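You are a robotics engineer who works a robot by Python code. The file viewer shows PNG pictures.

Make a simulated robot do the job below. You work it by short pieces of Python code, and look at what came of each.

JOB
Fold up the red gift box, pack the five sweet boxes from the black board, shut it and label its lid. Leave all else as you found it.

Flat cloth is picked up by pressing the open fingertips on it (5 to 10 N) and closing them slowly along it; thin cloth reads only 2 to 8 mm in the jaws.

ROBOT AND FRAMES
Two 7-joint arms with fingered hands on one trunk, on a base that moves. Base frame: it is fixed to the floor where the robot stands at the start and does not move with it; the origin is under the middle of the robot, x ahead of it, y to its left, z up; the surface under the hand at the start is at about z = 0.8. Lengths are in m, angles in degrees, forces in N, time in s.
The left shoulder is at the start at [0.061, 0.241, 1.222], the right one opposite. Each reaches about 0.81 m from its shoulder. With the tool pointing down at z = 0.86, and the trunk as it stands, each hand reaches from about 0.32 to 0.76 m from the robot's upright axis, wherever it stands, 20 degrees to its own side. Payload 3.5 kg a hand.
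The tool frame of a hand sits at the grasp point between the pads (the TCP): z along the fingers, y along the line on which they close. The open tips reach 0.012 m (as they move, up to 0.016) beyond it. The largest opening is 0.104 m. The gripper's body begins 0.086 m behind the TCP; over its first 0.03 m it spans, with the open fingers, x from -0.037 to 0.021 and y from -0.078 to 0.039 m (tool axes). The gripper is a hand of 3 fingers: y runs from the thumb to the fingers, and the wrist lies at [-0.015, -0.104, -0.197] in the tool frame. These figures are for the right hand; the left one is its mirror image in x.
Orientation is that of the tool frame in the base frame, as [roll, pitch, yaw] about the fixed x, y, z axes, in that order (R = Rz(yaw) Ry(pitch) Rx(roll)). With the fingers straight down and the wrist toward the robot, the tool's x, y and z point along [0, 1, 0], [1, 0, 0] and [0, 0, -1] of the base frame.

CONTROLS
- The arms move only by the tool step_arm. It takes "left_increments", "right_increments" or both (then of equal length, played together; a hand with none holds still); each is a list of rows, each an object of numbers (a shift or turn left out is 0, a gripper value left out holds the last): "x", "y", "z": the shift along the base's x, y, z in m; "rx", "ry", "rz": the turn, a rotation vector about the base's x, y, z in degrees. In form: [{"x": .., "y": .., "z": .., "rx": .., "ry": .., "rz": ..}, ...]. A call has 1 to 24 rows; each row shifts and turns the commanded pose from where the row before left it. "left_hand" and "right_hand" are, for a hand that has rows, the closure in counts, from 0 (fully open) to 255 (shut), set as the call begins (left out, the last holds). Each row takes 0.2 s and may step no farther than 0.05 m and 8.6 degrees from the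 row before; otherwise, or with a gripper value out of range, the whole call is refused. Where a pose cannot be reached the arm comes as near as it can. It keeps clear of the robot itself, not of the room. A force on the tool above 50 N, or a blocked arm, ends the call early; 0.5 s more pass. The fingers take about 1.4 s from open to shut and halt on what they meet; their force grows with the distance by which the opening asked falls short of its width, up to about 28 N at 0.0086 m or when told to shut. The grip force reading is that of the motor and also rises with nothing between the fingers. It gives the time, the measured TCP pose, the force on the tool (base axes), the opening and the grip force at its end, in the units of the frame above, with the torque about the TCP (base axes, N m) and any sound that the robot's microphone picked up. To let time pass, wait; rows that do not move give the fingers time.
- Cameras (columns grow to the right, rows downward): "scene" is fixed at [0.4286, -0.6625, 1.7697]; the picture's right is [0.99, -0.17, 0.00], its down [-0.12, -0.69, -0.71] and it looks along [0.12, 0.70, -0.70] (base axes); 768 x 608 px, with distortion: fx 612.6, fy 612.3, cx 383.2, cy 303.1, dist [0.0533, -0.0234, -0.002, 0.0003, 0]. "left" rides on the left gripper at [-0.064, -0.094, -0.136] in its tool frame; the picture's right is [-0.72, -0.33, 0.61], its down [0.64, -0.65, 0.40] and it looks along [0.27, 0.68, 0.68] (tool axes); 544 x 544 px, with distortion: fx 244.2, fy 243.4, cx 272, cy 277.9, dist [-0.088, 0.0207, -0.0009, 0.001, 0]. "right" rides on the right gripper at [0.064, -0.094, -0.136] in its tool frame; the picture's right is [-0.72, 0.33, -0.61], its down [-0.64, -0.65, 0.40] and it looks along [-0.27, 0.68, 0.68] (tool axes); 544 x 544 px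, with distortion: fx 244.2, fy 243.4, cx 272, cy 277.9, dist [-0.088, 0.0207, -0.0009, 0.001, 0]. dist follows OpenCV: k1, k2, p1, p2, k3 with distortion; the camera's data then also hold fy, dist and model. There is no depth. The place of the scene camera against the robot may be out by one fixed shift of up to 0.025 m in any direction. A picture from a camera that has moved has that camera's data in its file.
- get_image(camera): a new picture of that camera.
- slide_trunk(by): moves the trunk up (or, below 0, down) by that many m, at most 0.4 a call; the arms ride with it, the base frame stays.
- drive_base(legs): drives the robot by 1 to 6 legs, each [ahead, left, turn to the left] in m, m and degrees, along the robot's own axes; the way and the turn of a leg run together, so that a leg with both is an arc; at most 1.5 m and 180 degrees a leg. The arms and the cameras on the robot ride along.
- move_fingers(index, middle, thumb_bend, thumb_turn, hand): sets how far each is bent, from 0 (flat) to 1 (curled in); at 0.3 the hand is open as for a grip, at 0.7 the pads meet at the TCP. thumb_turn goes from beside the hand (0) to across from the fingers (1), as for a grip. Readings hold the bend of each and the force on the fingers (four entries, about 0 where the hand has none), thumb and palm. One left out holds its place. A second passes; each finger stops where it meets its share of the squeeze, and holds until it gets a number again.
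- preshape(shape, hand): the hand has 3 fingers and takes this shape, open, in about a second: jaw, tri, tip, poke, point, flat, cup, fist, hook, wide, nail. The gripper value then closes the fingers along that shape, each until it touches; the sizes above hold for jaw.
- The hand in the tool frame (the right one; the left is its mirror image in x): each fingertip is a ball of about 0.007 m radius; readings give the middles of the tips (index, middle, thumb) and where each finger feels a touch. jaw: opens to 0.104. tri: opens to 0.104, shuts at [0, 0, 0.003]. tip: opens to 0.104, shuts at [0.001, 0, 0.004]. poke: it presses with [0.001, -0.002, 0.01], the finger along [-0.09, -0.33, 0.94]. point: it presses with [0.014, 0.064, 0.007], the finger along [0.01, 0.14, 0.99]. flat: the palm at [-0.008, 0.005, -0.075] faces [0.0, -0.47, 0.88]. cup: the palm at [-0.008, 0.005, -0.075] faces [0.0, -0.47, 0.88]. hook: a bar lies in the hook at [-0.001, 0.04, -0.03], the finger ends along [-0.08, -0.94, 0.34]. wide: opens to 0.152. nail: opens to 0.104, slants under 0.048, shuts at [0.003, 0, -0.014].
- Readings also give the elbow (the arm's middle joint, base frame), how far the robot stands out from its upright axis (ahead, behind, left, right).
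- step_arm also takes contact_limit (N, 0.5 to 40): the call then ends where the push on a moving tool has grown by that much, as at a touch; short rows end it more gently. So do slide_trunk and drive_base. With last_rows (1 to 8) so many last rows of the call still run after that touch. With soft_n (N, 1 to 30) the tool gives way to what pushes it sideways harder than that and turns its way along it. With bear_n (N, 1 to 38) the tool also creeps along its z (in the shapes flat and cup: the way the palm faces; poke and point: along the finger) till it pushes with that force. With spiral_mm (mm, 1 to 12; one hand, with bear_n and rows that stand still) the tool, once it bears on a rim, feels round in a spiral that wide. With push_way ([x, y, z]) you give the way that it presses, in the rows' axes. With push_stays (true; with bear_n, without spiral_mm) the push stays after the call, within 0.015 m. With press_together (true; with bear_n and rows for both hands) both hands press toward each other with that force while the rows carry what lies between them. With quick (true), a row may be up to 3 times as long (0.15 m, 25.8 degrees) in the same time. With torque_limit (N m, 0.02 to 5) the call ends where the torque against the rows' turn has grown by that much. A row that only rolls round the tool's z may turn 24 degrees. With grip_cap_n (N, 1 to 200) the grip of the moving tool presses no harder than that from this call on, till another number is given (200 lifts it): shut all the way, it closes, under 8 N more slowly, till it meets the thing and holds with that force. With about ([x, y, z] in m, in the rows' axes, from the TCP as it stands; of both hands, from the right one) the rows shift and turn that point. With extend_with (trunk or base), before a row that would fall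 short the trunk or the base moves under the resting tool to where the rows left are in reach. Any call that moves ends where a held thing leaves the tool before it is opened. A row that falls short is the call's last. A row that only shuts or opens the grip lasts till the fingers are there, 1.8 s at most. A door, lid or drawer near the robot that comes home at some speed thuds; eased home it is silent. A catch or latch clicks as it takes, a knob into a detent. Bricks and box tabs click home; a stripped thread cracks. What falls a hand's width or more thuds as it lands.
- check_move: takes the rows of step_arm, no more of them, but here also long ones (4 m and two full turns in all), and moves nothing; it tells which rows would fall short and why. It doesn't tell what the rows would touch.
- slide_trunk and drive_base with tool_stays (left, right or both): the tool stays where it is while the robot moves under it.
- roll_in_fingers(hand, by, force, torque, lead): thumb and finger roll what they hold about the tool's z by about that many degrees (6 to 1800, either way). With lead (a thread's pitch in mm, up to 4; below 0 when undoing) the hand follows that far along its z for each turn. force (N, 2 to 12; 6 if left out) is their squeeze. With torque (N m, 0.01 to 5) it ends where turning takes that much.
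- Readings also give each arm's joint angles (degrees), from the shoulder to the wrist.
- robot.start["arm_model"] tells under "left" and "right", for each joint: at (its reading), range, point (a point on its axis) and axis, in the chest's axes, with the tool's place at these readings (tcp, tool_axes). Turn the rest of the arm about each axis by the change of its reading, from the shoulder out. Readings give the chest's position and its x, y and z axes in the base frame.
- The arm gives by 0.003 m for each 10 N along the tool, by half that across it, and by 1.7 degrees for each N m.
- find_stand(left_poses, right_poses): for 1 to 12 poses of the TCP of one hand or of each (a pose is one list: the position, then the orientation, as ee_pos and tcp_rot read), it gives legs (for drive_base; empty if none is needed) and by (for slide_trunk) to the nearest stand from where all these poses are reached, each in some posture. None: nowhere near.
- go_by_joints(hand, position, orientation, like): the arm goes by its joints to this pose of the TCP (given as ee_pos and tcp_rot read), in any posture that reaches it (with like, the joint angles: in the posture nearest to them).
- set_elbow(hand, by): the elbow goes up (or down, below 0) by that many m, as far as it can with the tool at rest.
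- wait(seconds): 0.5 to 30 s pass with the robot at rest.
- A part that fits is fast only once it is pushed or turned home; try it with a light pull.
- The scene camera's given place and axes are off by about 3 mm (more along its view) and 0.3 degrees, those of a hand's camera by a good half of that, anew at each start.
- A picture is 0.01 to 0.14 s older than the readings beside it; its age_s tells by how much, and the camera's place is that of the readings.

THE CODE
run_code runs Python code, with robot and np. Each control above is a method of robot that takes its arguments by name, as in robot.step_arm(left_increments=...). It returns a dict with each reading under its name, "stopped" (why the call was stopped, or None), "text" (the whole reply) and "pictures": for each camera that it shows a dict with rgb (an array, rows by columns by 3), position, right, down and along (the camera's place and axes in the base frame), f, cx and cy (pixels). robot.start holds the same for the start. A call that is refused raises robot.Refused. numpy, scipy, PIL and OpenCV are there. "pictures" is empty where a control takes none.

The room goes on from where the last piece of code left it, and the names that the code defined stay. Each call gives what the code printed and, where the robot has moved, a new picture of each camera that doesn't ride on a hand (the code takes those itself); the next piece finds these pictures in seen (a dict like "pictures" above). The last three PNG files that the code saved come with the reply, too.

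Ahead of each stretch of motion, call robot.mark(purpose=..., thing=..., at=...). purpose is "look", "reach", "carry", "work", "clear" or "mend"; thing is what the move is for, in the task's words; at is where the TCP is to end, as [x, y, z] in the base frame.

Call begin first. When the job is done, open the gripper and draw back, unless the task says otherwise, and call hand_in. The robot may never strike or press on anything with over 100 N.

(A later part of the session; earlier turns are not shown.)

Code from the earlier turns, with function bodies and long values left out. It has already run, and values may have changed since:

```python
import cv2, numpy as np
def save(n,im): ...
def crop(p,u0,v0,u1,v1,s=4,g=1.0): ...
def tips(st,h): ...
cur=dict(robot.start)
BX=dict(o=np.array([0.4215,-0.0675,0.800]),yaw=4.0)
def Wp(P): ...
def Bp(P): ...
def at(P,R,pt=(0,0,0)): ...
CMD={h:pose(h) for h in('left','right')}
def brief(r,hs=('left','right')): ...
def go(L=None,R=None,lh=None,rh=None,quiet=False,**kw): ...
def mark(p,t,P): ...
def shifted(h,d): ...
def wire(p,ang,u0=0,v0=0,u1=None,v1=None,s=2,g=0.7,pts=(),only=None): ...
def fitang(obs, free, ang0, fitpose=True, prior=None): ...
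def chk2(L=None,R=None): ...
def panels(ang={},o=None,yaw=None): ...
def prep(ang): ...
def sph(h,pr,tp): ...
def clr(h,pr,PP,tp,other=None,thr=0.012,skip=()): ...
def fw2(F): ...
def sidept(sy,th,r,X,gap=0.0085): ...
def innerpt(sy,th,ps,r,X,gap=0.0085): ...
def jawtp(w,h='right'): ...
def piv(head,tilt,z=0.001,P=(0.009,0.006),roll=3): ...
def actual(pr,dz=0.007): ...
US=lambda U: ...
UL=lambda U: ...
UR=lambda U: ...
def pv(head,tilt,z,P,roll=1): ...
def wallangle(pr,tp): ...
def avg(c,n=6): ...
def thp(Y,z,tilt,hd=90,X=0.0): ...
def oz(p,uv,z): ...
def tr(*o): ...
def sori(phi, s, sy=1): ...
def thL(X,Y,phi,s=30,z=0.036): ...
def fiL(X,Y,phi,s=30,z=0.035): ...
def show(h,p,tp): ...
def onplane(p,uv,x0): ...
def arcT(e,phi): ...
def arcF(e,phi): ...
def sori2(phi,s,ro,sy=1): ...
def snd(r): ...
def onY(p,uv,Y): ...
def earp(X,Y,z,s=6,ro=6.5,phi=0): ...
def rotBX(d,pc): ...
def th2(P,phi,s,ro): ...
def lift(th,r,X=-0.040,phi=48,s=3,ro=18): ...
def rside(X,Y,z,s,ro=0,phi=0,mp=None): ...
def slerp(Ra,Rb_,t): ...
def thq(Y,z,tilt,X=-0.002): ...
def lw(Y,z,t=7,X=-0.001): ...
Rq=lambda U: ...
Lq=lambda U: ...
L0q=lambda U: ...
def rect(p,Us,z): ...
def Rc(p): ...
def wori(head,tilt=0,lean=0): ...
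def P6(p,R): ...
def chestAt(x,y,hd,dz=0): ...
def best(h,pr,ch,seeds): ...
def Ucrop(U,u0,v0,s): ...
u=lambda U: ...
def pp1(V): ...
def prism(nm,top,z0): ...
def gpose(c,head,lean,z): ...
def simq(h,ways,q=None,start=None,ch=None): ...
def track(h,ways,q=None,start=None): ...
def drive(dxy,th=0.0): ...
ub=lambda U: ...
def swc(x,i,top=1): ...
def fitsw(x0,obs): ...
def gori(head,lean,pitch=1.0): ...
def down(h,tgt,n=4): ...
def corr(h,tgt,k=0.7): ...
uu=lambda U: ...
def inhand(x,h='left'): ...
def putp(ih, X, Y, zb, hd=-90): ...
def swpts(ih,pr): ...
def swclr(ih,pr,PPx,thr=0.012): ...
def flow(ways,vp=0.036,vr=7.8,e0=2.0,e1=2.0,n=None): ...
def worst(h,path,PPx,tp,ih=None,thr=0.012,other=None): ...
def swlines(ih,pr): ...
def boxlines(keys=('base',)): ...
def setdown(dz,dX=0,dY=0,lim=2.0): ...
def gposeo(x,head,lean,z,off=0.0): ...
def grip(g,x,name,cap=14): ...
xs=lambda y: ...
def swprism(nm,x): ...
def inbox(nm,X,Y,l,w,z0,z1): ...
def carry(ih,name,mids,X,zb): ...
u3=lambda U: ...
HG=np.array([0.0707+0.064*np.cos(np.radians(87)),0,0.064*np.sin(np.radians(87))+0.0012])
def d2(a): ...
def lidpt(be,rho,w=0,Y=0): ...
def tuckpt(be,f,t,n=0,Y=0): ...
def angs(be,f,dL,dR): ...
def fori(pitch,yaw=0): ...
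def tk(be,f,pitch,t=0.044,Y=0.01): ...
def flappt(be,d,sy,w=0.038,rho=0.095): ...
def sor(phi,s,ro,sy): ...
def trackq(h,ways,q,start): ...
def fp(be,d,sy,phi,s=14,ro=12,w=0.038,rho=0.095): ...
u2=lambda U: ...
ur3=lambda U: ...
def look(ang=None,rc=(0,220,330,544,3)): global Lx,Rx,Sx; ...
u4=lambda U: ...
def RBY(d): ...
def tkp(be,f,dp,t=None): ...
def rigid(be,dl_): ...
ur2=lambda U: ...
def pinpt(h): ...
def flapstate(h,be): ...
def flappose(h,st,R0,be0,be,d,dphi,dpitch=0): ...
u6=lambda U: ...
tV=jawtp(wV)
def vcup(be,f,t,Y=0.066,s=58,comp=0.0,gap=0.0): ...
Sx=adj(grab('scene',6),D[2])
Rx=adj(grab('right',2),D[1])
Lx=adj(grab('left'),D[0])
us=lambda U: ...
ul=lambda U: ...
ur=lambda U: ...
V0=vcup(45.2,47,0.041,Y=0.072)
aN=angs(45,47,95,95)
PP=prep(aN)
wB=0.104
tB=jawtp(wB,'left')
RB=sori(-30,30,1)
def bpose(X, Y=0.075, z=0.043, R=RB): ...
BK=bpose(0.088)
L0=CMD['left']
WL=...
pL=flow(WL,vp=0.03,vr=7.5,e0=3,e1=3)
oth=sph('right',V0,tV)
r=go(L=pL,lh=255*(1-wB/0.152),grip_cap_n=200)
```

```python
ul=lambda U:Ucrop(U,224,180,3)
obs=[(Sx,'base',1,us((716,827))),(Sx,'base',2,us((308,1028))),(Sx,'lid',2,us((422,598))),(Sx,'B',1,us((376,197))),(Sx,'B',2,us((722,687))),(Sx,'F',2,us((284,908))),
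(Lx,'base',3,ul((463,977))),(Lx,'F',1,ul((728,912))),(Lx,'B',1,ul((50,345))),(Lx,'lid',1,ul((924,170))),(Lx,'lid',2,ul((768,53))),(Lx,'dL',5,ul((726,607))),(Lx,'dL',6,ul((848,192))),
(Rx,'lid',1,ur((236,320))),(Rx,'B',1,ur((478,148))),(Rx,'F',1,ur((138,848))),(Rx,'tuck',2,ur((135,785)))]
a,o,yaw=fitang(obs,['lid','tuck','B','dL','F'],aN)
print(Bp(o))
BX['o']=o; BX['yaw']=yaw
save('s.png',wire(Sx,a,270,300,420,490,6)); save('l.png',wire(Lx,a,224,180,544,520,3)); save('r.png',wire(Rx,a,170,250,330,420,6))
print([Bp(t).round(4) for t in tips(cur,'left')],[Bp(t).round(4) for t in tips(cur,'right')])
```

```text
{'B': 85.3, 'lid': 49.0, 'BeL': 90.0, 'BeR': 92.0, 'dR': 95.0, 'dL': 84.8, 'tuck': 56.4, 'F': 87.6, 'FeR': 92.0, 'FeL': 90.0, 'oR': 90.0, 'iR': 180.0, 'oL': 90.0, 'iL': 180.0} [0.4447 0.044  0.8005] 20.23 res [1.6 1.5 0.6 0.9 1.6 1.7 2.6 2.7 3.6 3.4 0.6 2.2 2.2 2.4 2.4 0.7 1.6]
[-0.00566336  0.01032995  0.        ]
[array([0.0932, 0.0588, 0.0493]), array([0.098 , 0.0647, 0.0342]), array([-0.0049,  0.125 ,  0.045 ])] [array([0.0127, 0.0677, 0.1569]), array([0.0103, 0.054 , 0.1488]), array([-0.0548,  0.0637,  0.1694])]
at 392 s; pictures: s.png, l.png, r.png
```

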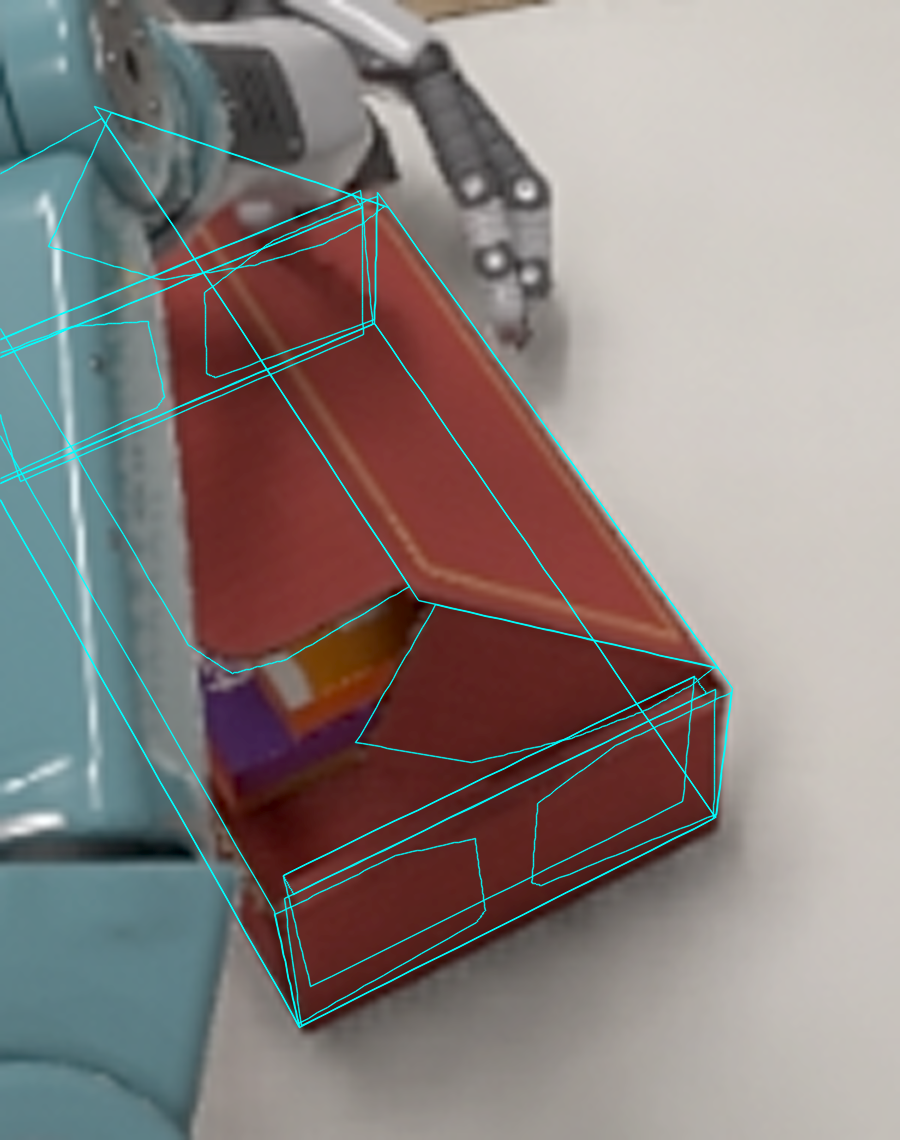

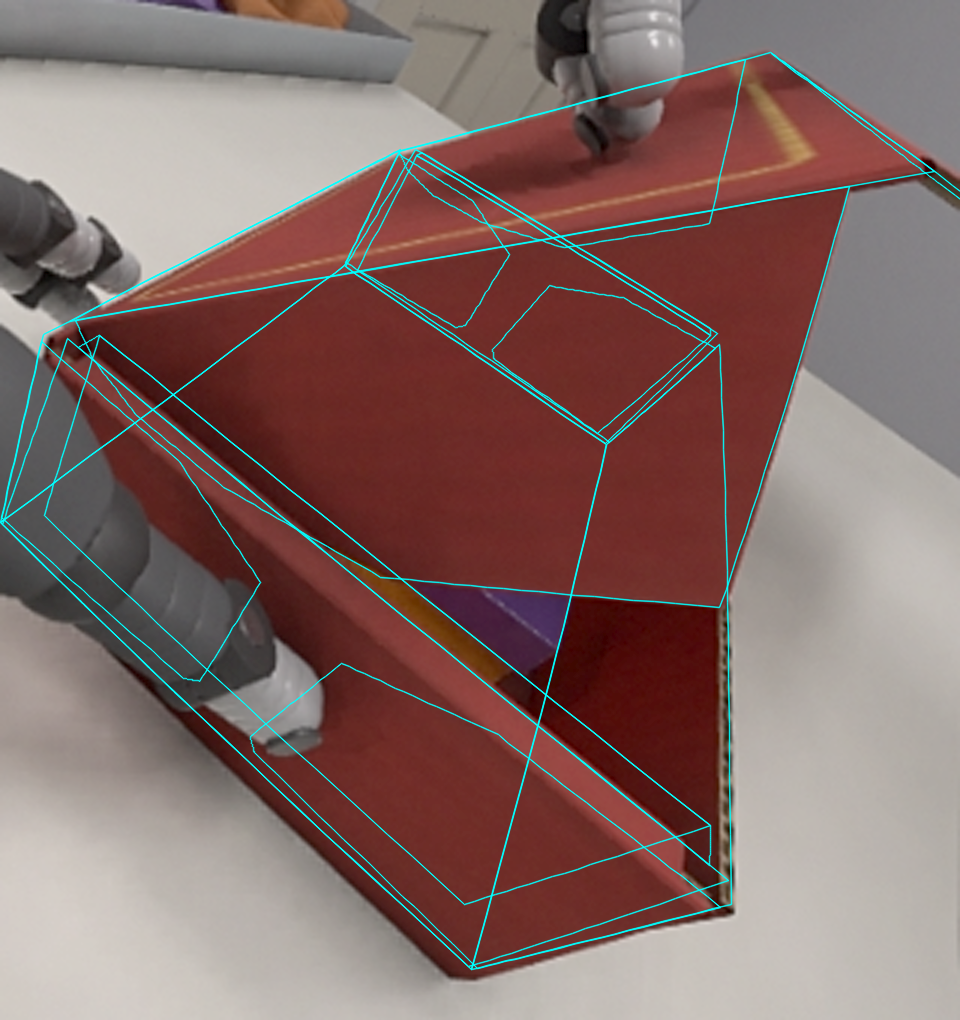

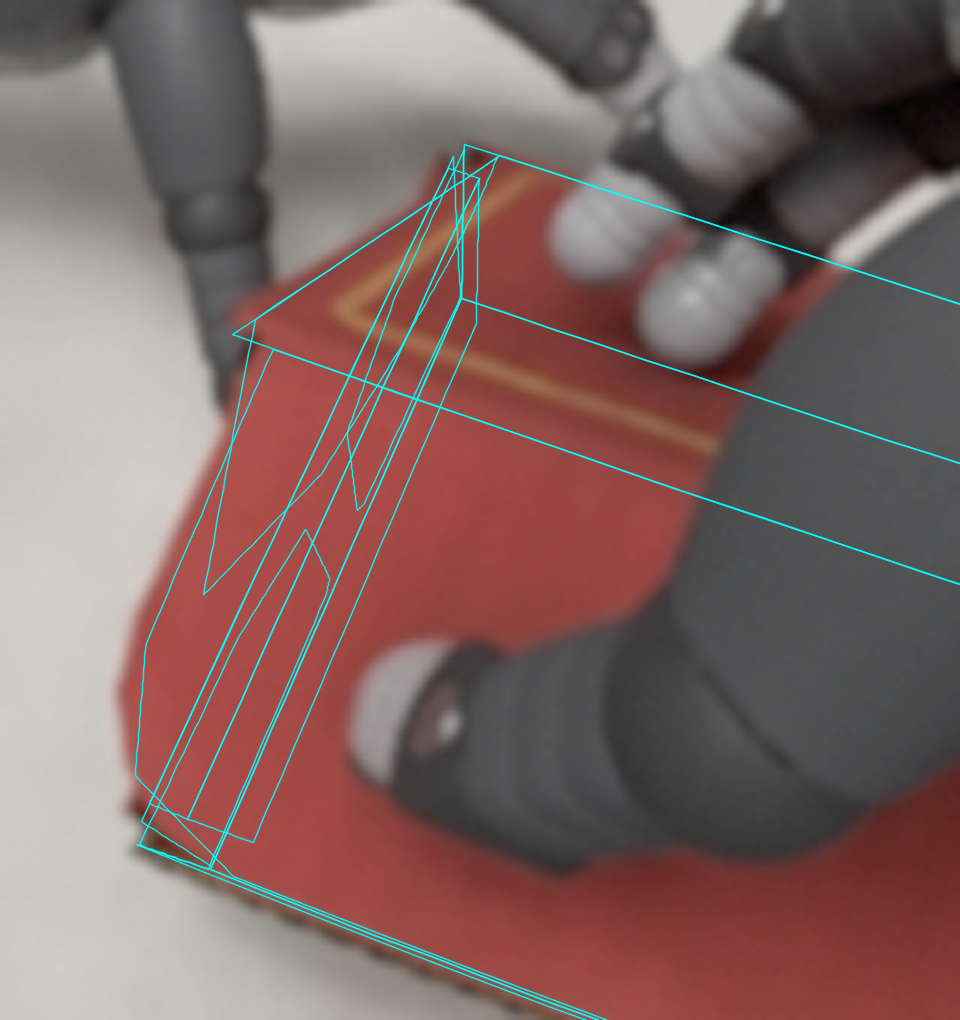

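```python
print(HG); HG=np.array([0.0758,0,0.065])
tV=np.array(cur['right_fingertips']); tV=jawtp(0.054)
Yv=0.061
KV=[(43,58,.037,.001),(40,70,.038,.002),(36,84,.038,.003),(31,97,.037,.004),(26,102,.035,.004),(21,102,.031,.004),(18,100,.027,.004)]
VP=[vcup(b_,f_,t_,Y=Yv,comp=c_) for b_,f_,t_,c_ in KV]
for k,p in zip(KV,VP):
    an=angs(k[0],k[1],88,88); an['B']=85.3; an['lid']=180-k[0]-85.3
    print(k,Bp(p[0]).round(3),show('right',p,tV),'tip',tuckpt(k[0],k[1],0.058).round(3),clr('right',p,prep(an),tV,sph('left',CMD['left'],tB),0.008))
pR=flow([CMD['right']]+VP[:4],vp=0.012,vr=5,e0=2,e1=2); print(len(pR))
print(chk2(R=flow([CMD['right']]+VP,vp=0.02,vr=7)))
simq('right',VP)
```

```text
[0.0740495  0.         0.06511229]
(43, 58, 0.037, 0.001) [-0.026  0.059  0.154] [[0.008, 0.067, 0.149], [0.007, 0.052, 0.14], [-0.061, 0.061, 0.155]] tip [-0.079  0.     0.142] {'idx-lid': 8, 'mid-lid': 0, 'thb-tuck': -1}
(40, 70, 0.038, 0.002) [-0.029  0.059  0.143] [[0.005, 0.067, 0.144], [0.005, 0.052, 0.135], [-0.064, 0.061, 0.139]] tip [-0.078  0.     0.123] {'idx-lid': 7, 'mid-lid': 0, 'thb-tuck': -2}
(36, 84, 0.038, 0.003) [-0.029  0.059  0.129] [[0.004, 0.067, 0.135], [0.006, 0.052, 0.126], [-0.063, 0.061, 0.12]] tip [-0.072  0.     0.101] {'idx-lid': 6, 'mid-lid': 0, 'thb-tuck': -3}
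(31, 97, 0.037, 0.004) [-0.027  0.059  0.115] [[0.006, 0.067, 0.124], [0.009, 0.052, 0.115], [-0.059, 0.061, 0.103]] tip [-0.064  0.     0.082] {'idx-lid': 7, 'mid-lid': 0, 'thb-tuck': -4}
(26, 102, 0.035, 0.004) [-0.026  0.059  0.105] [[0.006, 0.067, 0.115], [0.009, 0.052, 0.107], [-0.059, 0.061, 0.091]] tip [-0.06   0.     0.068] {'idx-lid': 7, 'mid-lid': 0, 'thb-tuck': -4}
(21, 102, 0.031, 0.004) [-0.028  0.059  0.097] [[0.004, 0.067, 0.109], [0.007, 0.052, 0.1], [-0.06, 0.061, 0.084]] tip [-0.059  0.     0.056] {'idx-lid': 7, 'mid-lid': 0, 'thb-tuck': -4}
(18, 100, 0.027, 0.004) [-0.029  0.059  0.094] [[0.003, 0.067, 0.105], [0.006, 0.052, 0.096], [-0.061, 0.061, 0.081]] tip [-0.061  0.     0.049] {'idx-lid': 8, 'mid-lid': 0, 'thb-tuck': -4}
8
every row is in reach
right fingertips at the last pose, as now bent (base frame): [[0.425, 0.108, 0.906], [0.433, 0.095, 0.897], [0.366, 0.08, 0.882]]
[-0.026  0.059  0.154] q [ 57.  25. -66. 116.  37. -72.  83.] err 0.0 elbowB [-0.22 -0.3   0.25]
[-0.029  0.059  0.143] q [ 52.  27. -69. 120.  24. -67.  85.] err 0.0 elbowB [-0.24 -0.31  0.24]
[-0.029  0.059  0.129] q [ 47.  29. -71. 122.  10. -62.  87.] err 0.0 elbowB [-0.26 -0.31  0.22]
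[-0.027  0.059  0.115] q [ 44.  29. -72. 120.   0. -57.  88.] err 0.0 elbowB [-0.28 -0.31  0.21]
[-0.026  0.059  0.105] q [ 41.  29. -73. 119.  -5. -54.  89.] err 0.0 elbowB [-0.29 -0.31  0.2 ]
[-0.028  0.059  0.097] q [ 40.  29. -73. 118.  -8. -53.  89.] err 0.0 elbowB [-0.29 -0.31  0.2 ]
[-0.029  0.059  0.094] q [ 40.  29. -73. 118.  -7. -53.  89.] err 0.0 elbowB [-0.29 -0.31  0.2 ]
at 392 s; pictures: scene
```

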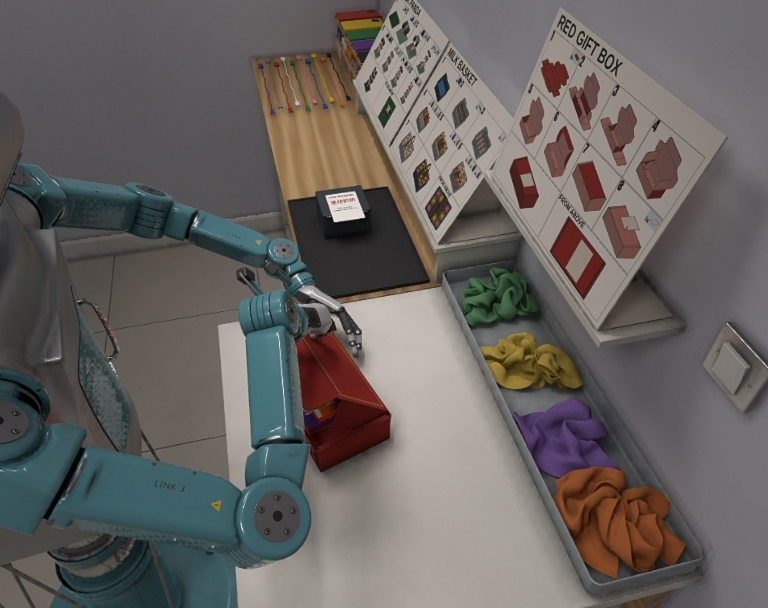

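```python
VP=[vcup(b_,f_,t_,Y=Yv,comp=c_,gap=0.002) for b_,f_,t_,c_ in [(43,59,.036,.001),(40,71,.036,.002),(36,85,.036,.003),(31.5,97,.036,.004)]]
BK2=shifted('left',[-0.0105,0.0012,0])
pR=[CMD['right']]+flow([CMD['right']]+VP,vp=0.009,vr=4.5,e0=2,e1=2); pL=flow([CMD['left'],BK2],n=3,e0=1,e1=1.5); print(len(pR))
mark('work','lid and tuck flap of the gift box',VP[-1][0])
r=go(L=pL,R=pR)
aN={**angs(31.5,97,88,88),'B':85.3,'lid':180-31.5-85.3}
look(aN)
```

```text
10
left joints allow a turn about the tool's z of: [40.0, -10.0] | right joints allow a turn about the tool's z of: [80.0, -330.0]
L B [0.0363 0.0943 0.0468] rot [-179.9, 60.2, 78.8] F [2.2, 0.7, -0.4] w 0.0982 gf 0.2 ff [1.7, 0.0, 0.0, 0.0, 0.0, 0.0] q [ 50  38 -70  71 -42  38 157]
   tipsB [[0.0842, 0.0596, 0.0506], [0.088, 0.0657, 0.0358], [-0.0145, 0.1245, 0.0465]] bend [0.3, 0.3, 0.35, 0.97] cmd-meas [-0.001   0.0015  0.0004]
R B [-0.0274  0.0604  0.1183] rot [161.6, -30.9, 120.1] F [-2.4, -1.6, 3.3] w 0.0558 gf 0.0 ff [0.1, 0.0, 0.1, 0.0, 4.2, 0.0] q [ 44  29 -72 120   1 -57  88]
   tipsB [[0.0054, 0.0675, 0.1271], [0.0074, 0.0538, 0.1189], [-0.0608, 0.0619, 0.1056]] bend [0.49, 0.49, 0.47, 1.0] cmd-meas [ 0.0017 -0.0004 -0.0013]
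at 395 s; pictures: scene, s.png, l.png, r.png
```

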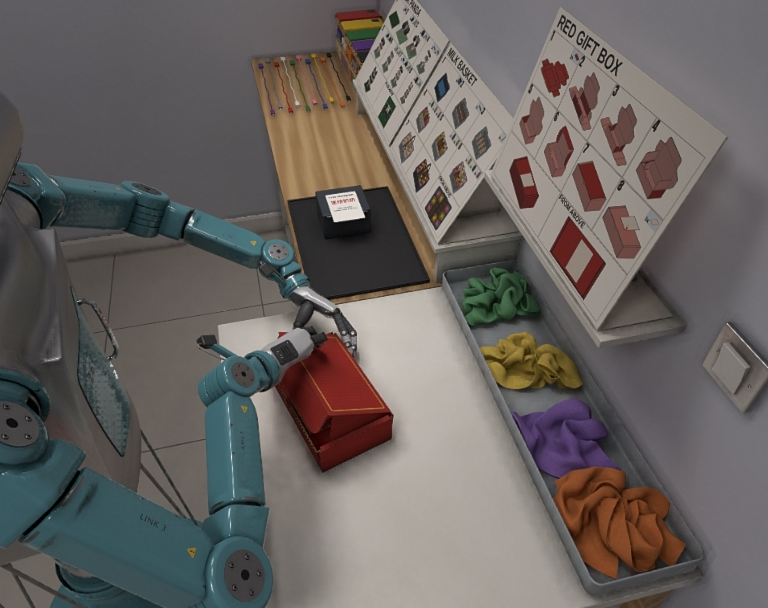

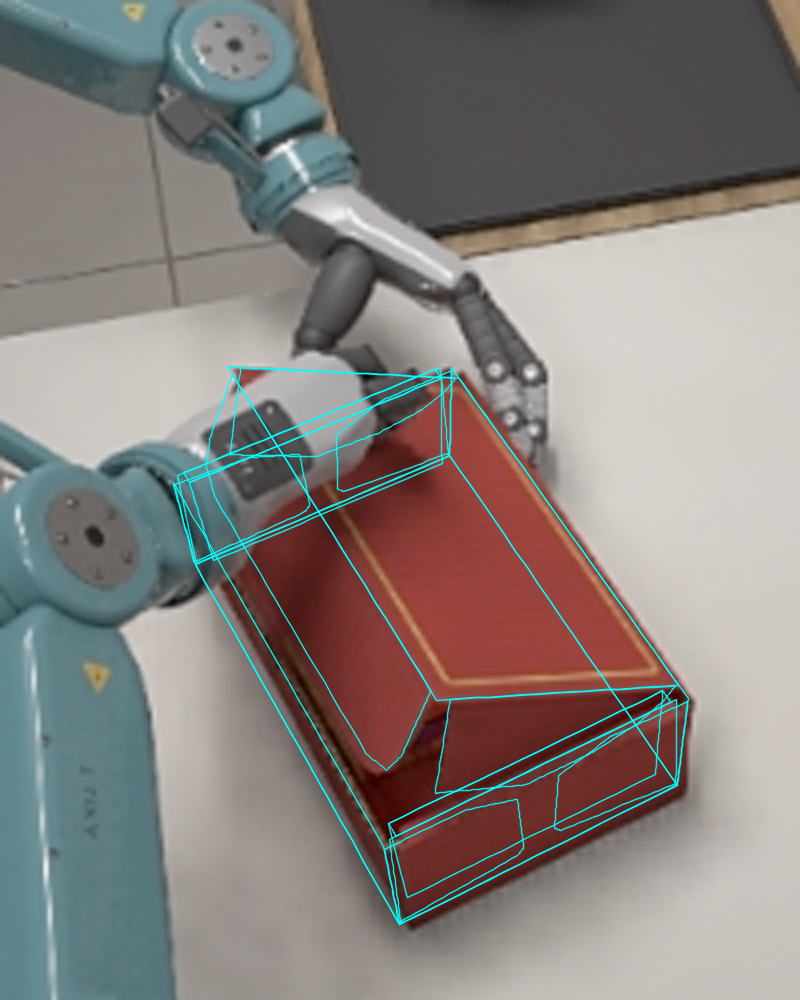

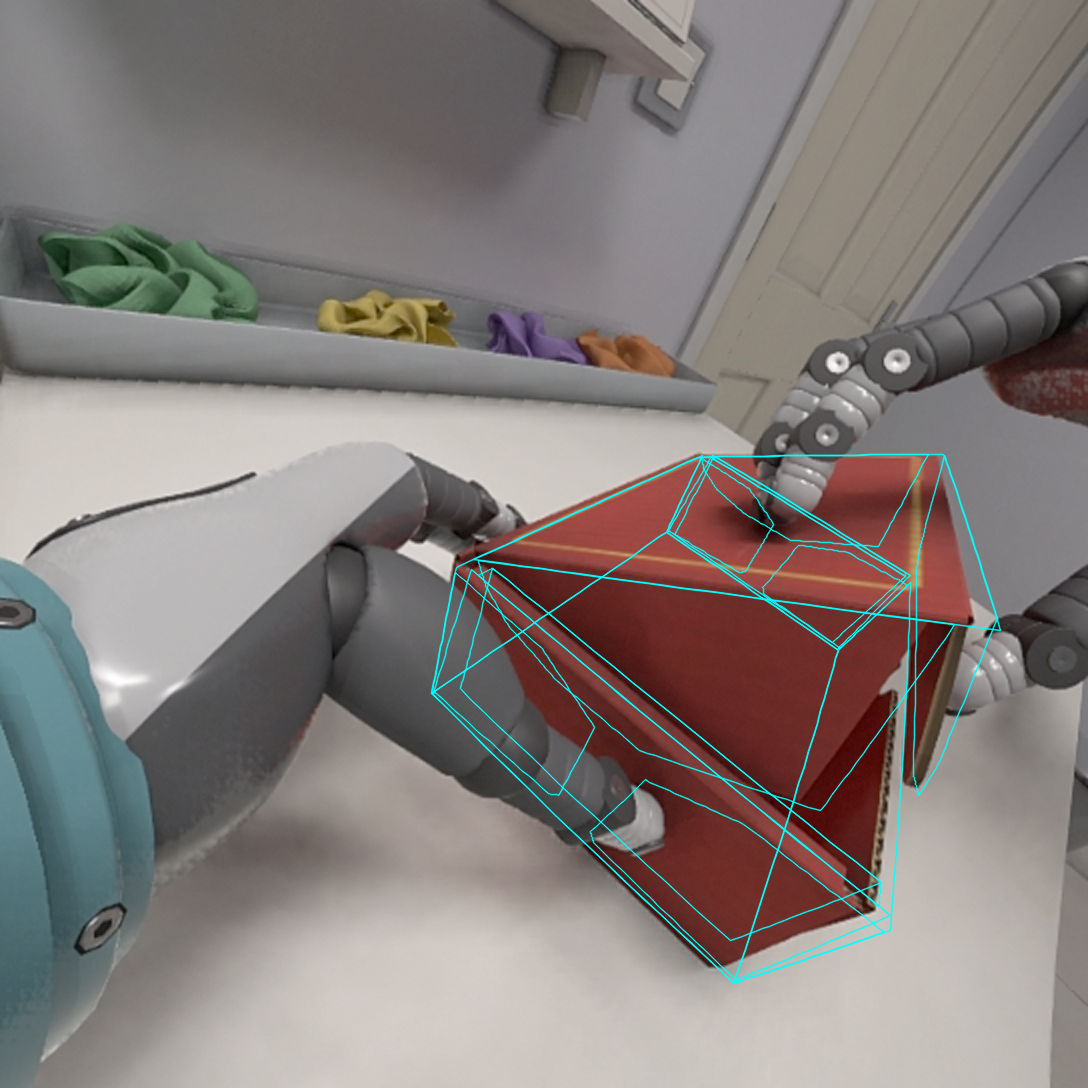

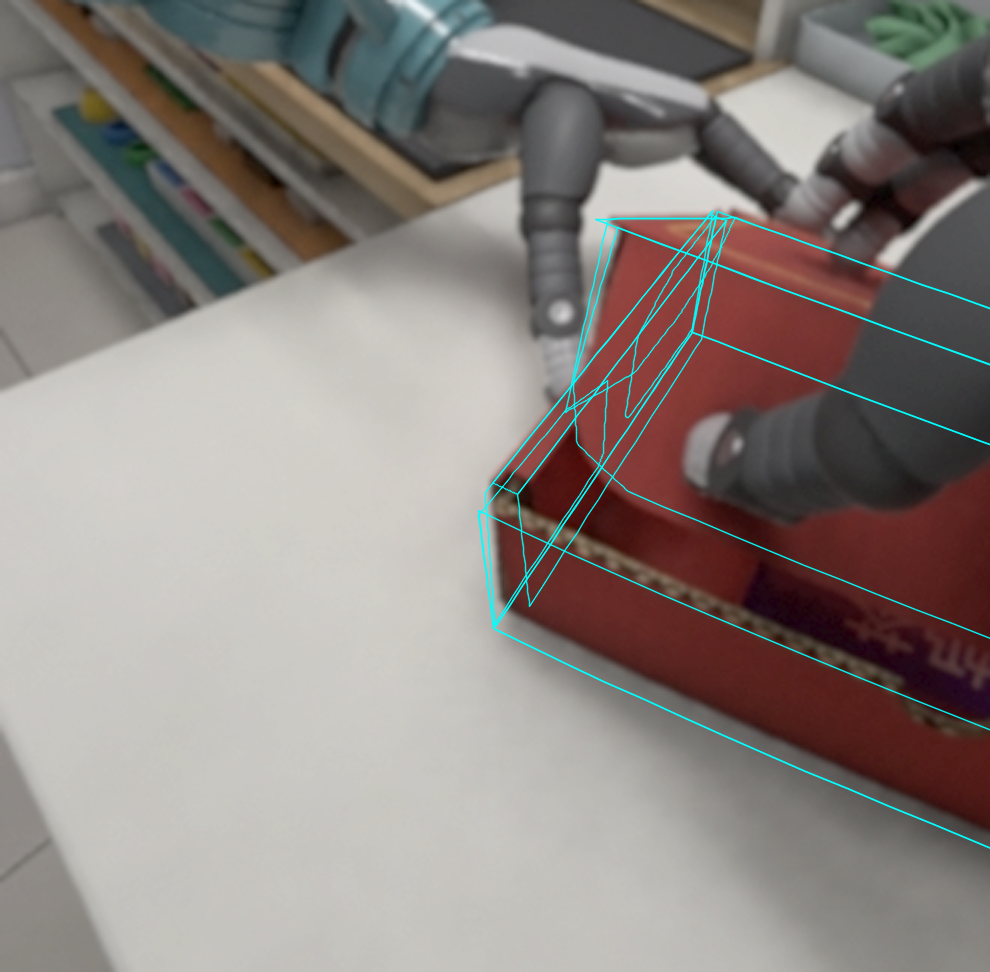

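```python
save('s.png',crop(Sx,260,300,410,490,6,0.7)); save('l.png',crop(Lx,204,200,524,520,3,0.6)); save('r.png',crop(Rx,150,270,330,450,6,0.8))
```

```text
at 395 s; pictures: s.png, l.png, r.png
```

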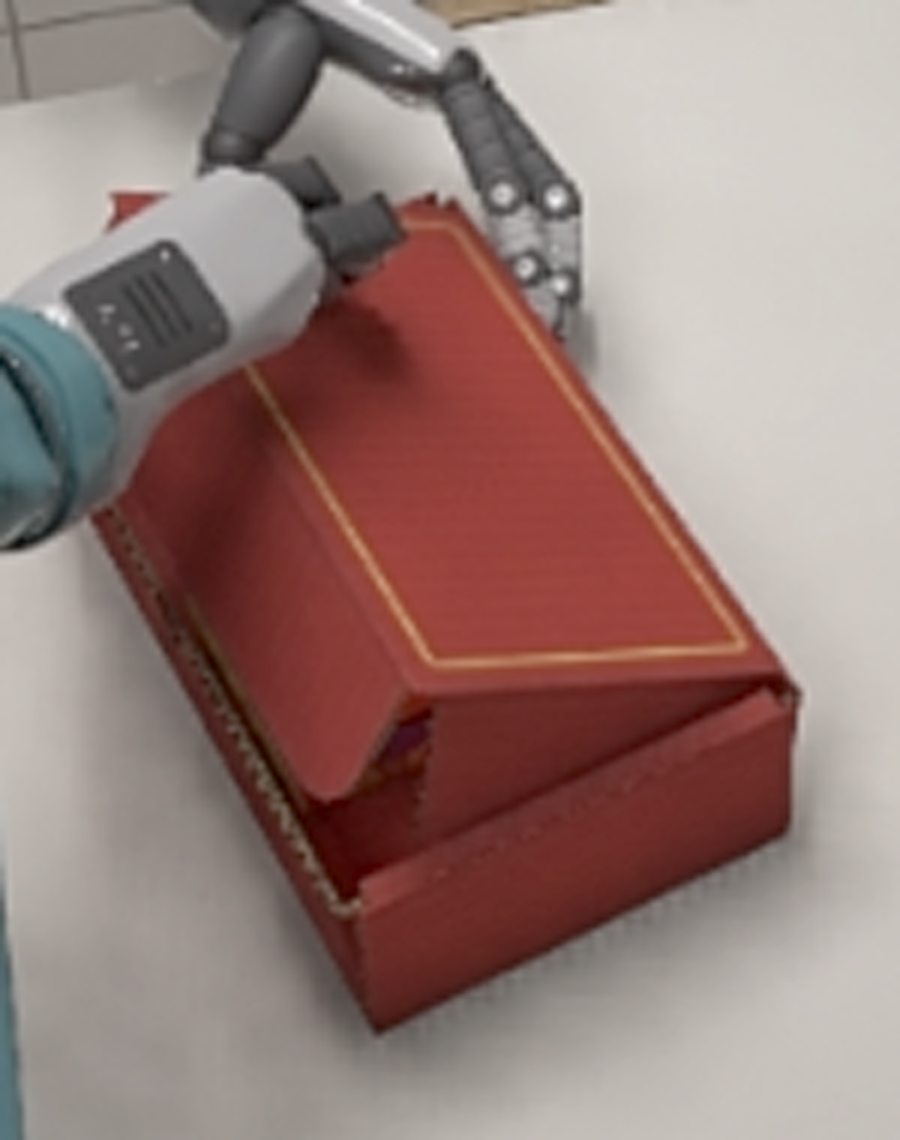

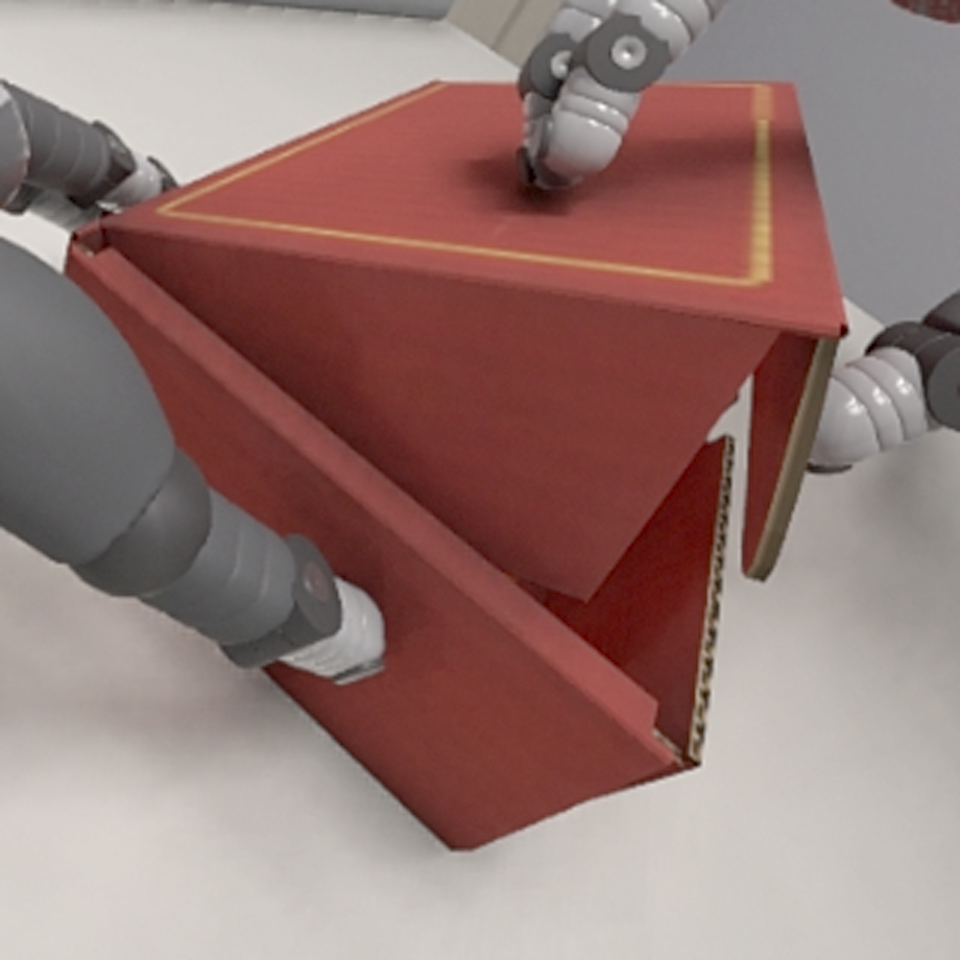

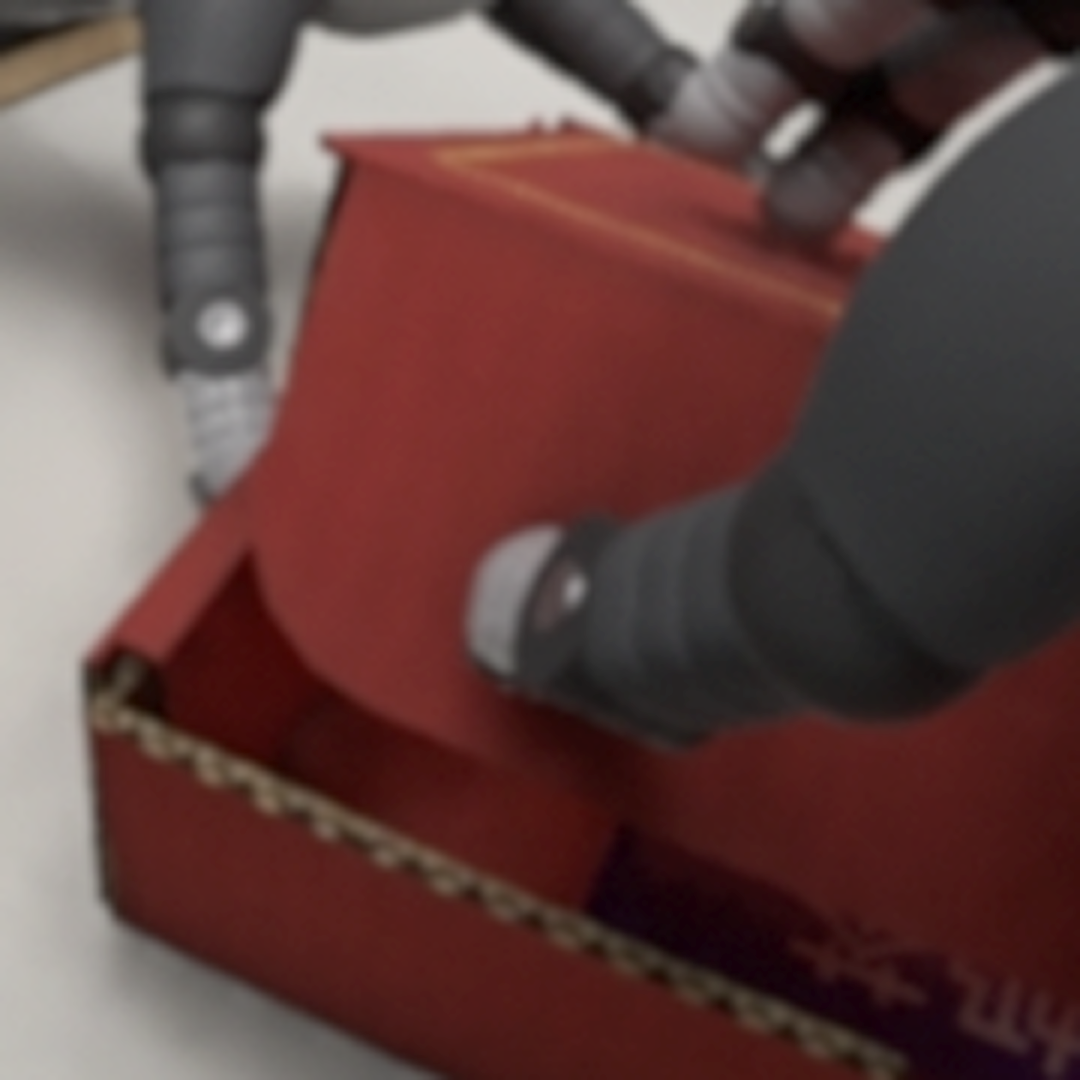

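```python
us=lambda U:Ucrop(U,260,300,6); ul=lambda U:Ucrop(U,204,200,3); ur=lambda U:Ucrop(U,150,270,6)
obs=[(Sx,'base',1,us((788,831))),(Sx,'base',2,us((380,1031))),(Sx,'lid',2,us((417,697))),(Sx,'lid',1,us((111,192))),(Sx,'B',1,us((451,199))),(Sx,'B',2,us((797,692))),(Sx,'F',2,us((345,912))),(Sx,'tuck',4,us((303,790))),
(Lx,'base',3,ul((458,848))),(Lx,'F',1,ul((695,763))),(Lx,'B',1,ul((76,238))),(Lx,'lid',1,ul((842,330))),(Lx,'lid',2,ul((794,84))),(Lx,'dL',5,ul((586,600))),(Lx,'tuck',2,ul((755,578))),(Lx,'F',2,ul((729,437))),
(Rx,'lid',1,ur((324,138))),(Rx,'B',1,ur((568,120))),(Rx,'F',1,ur((95,712))),(Rx,'base',3,ur((112,908))),(Rx,'tuck',3,ur((450,748))),(Rx,'tuck',2,ur((312,672)))]
a,o,yaw=fitang(obs,['lid','tuck','B','dL','F'],aN)
print(Bp(o))
BX['o']=o; BX['yaw']=yaw
save('s.png',wire(Sx,a,260,300,410,490,6)); save('l.png',wire(Lx,a,204,200,524,520,3)); save('r.png',wire(Rx,a,150,270,330,450,6))
print([Bp(t).round(4) for t in tips(cur,'left')],[Bp(t).round(4) for t in tips(cur,'right')])
P=panels(a)
for k in ['F','lid','tuck']: print(k,[Bp(v).round(4).tolist() for v in P[k]])
```

```text
{'B': 87.4, 'lid': 62.2, 'BeL': 90.0, 'BeR': 92.0, 'dR': 88.0, 'dL': 85.5, 'tuck': 93.3, 'F': 85.4, 'FeR': 92.0, 'FeL': 90.0, 'oR': 90.0, 'iR': 180.0, 'oL': 90.0, 'iL': 180.0} [0.4511 0.0426 0.8005] 19.37 res [ 1.3  0.9  0.8  0.8  0.9  1.2  0.5  1.4  3.7  1.3  2.4  1.4  1.4  0.1
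  0.8 55.5  1.4  0.6  1.8  3.3 12.  12.9]
[ 0.00559074 -0.00352843  0.        ]
[array([0.0777, 0.0643, 0.0506]), array([0.0814, 0.0704, 0.0358]), array([-0.022 ,  0.1277,  0.0465])] [array([-0.0013,  0.071 ,  0.1271]), array([0.0009, 0.0573, 0.1189]), array([-0.0673,  0.0645,  0.1056])]
F [[-0.0707, 0.1158, 0.0012], [-0.0759, 0.1158, 0.065], [-0.0759, -0.1158, 0.065], [-0.0707, -0.1158, 0.0012]]
lid [[0.0736, 0.1076, 0.0651], [-0.0429, 0.1076, 0.1334], [-0.0429, -0.1076, 0.1334], [0.0736, -0.1076, 0.0651]]
tuck [[-0.0429, 0.102, 0.1334], [-0.0602, 0.102, 0.0996], [-0.0666, 0.097, 0.0871], [-0.0694, 0.082, 0.0818], [-0.0694, -0.082, 0.0818], [-0.0666, -0.097, 0.0871], [-0.0602, -0.102, 0.0996], [-0.0429, -0.102, 0.1334]]
at 395 s; pictures: s.png, l.png, r.png
```

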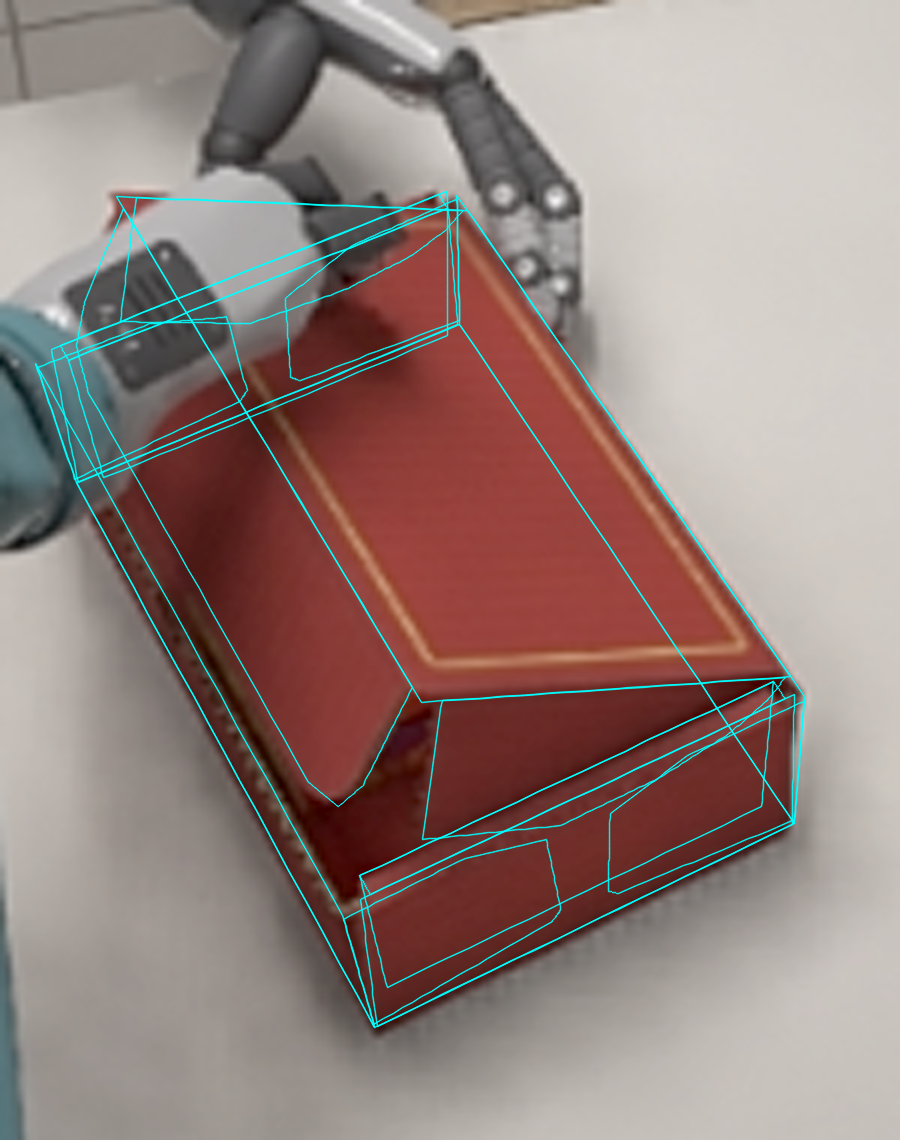

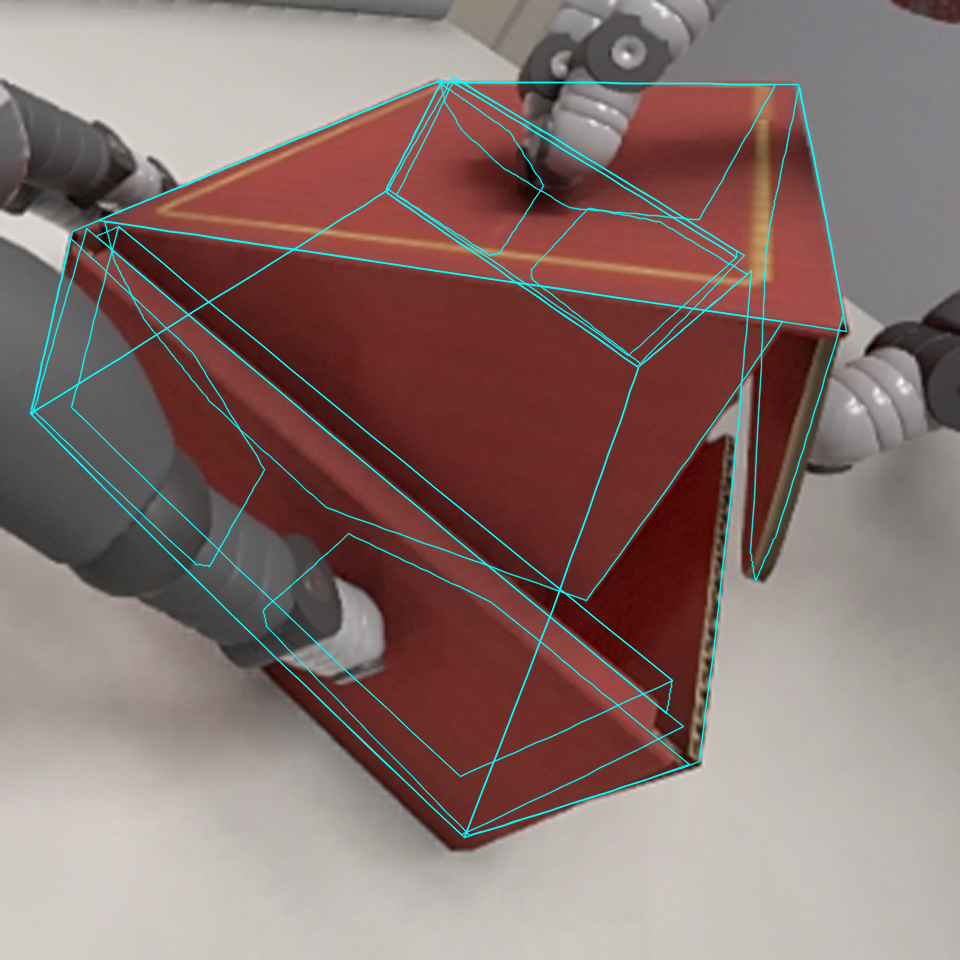

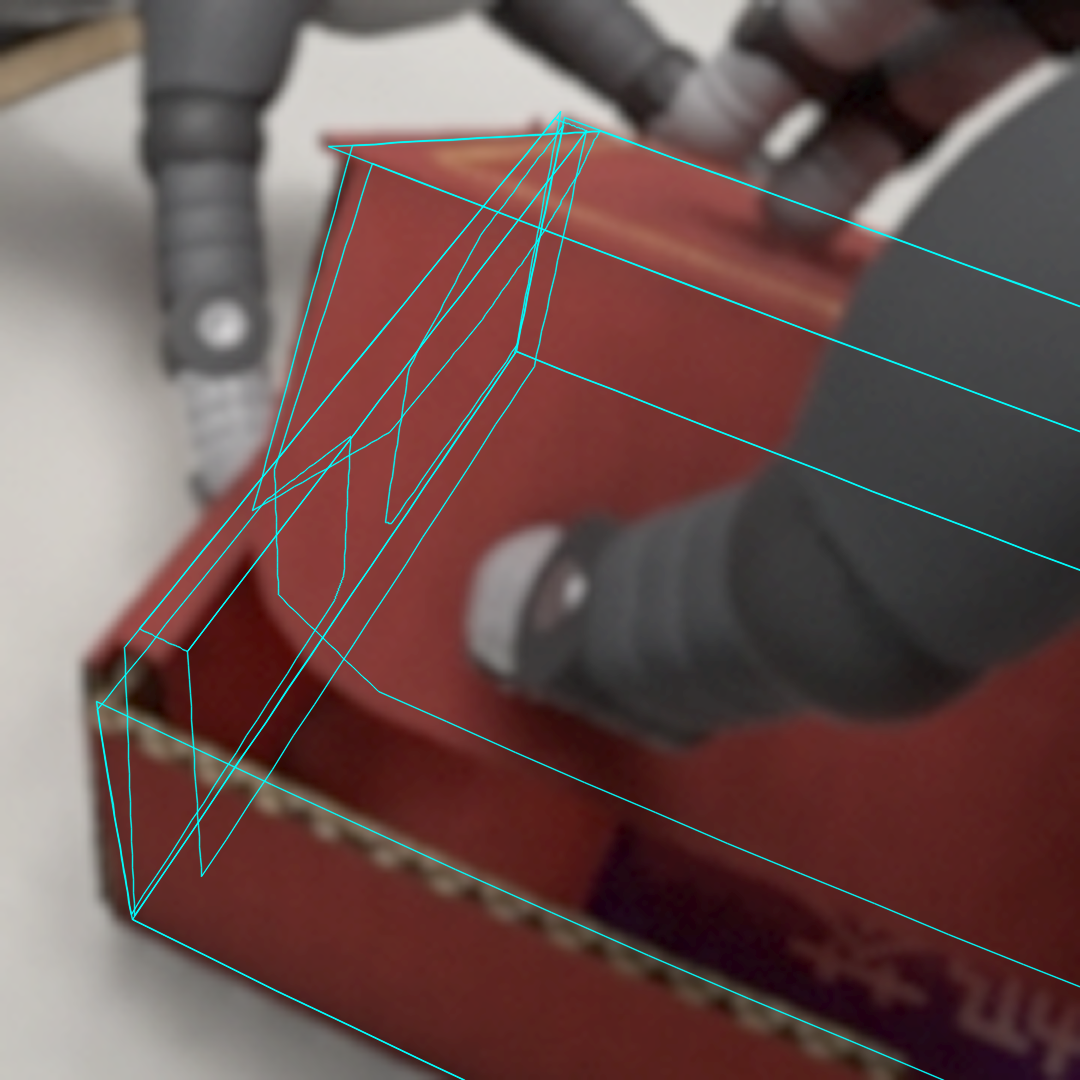

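```python
HG=np.array([0.0736,0,0.065]); Yv=0.064
KV2=[(27.5,99,.036,.0045,.002),(24,102,.035,.005,.001),(20,101,.031,.005,-.001),(16.5,99,.027,.005,-.002)]
VP=[vcup(b_,f_,t_,Y=Yv,comp=c_,gap=g_) for b_,f_,t_,c_,g_ in KV2]
print(show('right',CMD['right'],tV))
for k,p in zip(KV2,VP):
    an={**a,'lid':180-k[0]-a['B'],'tuck':k[1]}
    print(k,Bp(p[0]).round(3),show('right',p,tV),'tip',tuckpt(k[0],k[1],0.058).round(3),clr('right',p,prep(an),tV,sph('left',CMD['left'],tB),0.012))
pR=flow([CMD['right']]+VP,vp=0.005,vr=3,e0=1,e1=2); print(len(pR))
print(chk2(R=pR))
```

```text
[[0.0, 0.07, 0.126], [0.003, 0.056, 0.118], [-0.065, 0.064, 0.105]]
(27.5, 99, 0.036, 0.0045, 0.002) [-0.03   0.062  0.109] [[0.002, 0.07, 0.121], [0.005, 0.055, 0.112], [-0.062, 0.064, 0.095]] tip [-0.065  0.     0.072] {'idx-lid': 8, 'mid-lid': 2, 'thb-tuck': -5}
(24, 102, 0.035, 0.005, 0.001) [-0.029  0.062  0.101] [[0.003, 0.07, 0.114], [0.006, 0.055, 0.105], [-0.061, 0.064, 0.086]] tip [-0.062  0.     0.063] {'idx-lid': 8, 'mid-lid': 1, 'thb-tuck': -5}
(20, 101, 0.031, 0.005, -0.001) [-0.03   0.062  0.095] [[0.002, 0.07, 0.106], [0.005, 0.055, 0.098], [-0.062, 0.064, 0.081]] tip [-0.062  0.     0.054] {'idx-lid': 6, 'mid-lid': -1, 'thb-tuck': -5}
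(16.5, 99, 0.027, 0.005, -0.002) [-0.031  0.062  0.09 ] [[0.002, 0.07, 0.101], [0.004, 0.055, 0.092], [-0.063, 0.064, 0.077]] tip [-0.063  0.     0.046] {'thb-F': 9, 'idx-lid': 6, 'mid-lid': -2, 'thb-tuck': -5}
7
every row is in reach
right fingertips at the last pose, as now bent (base frame): [[0.43, 0.109, 0.901], [0.437, 0.096, 0.893], [0.37, 0.082, 0.877]]
at 395 s; pictures: scene
```

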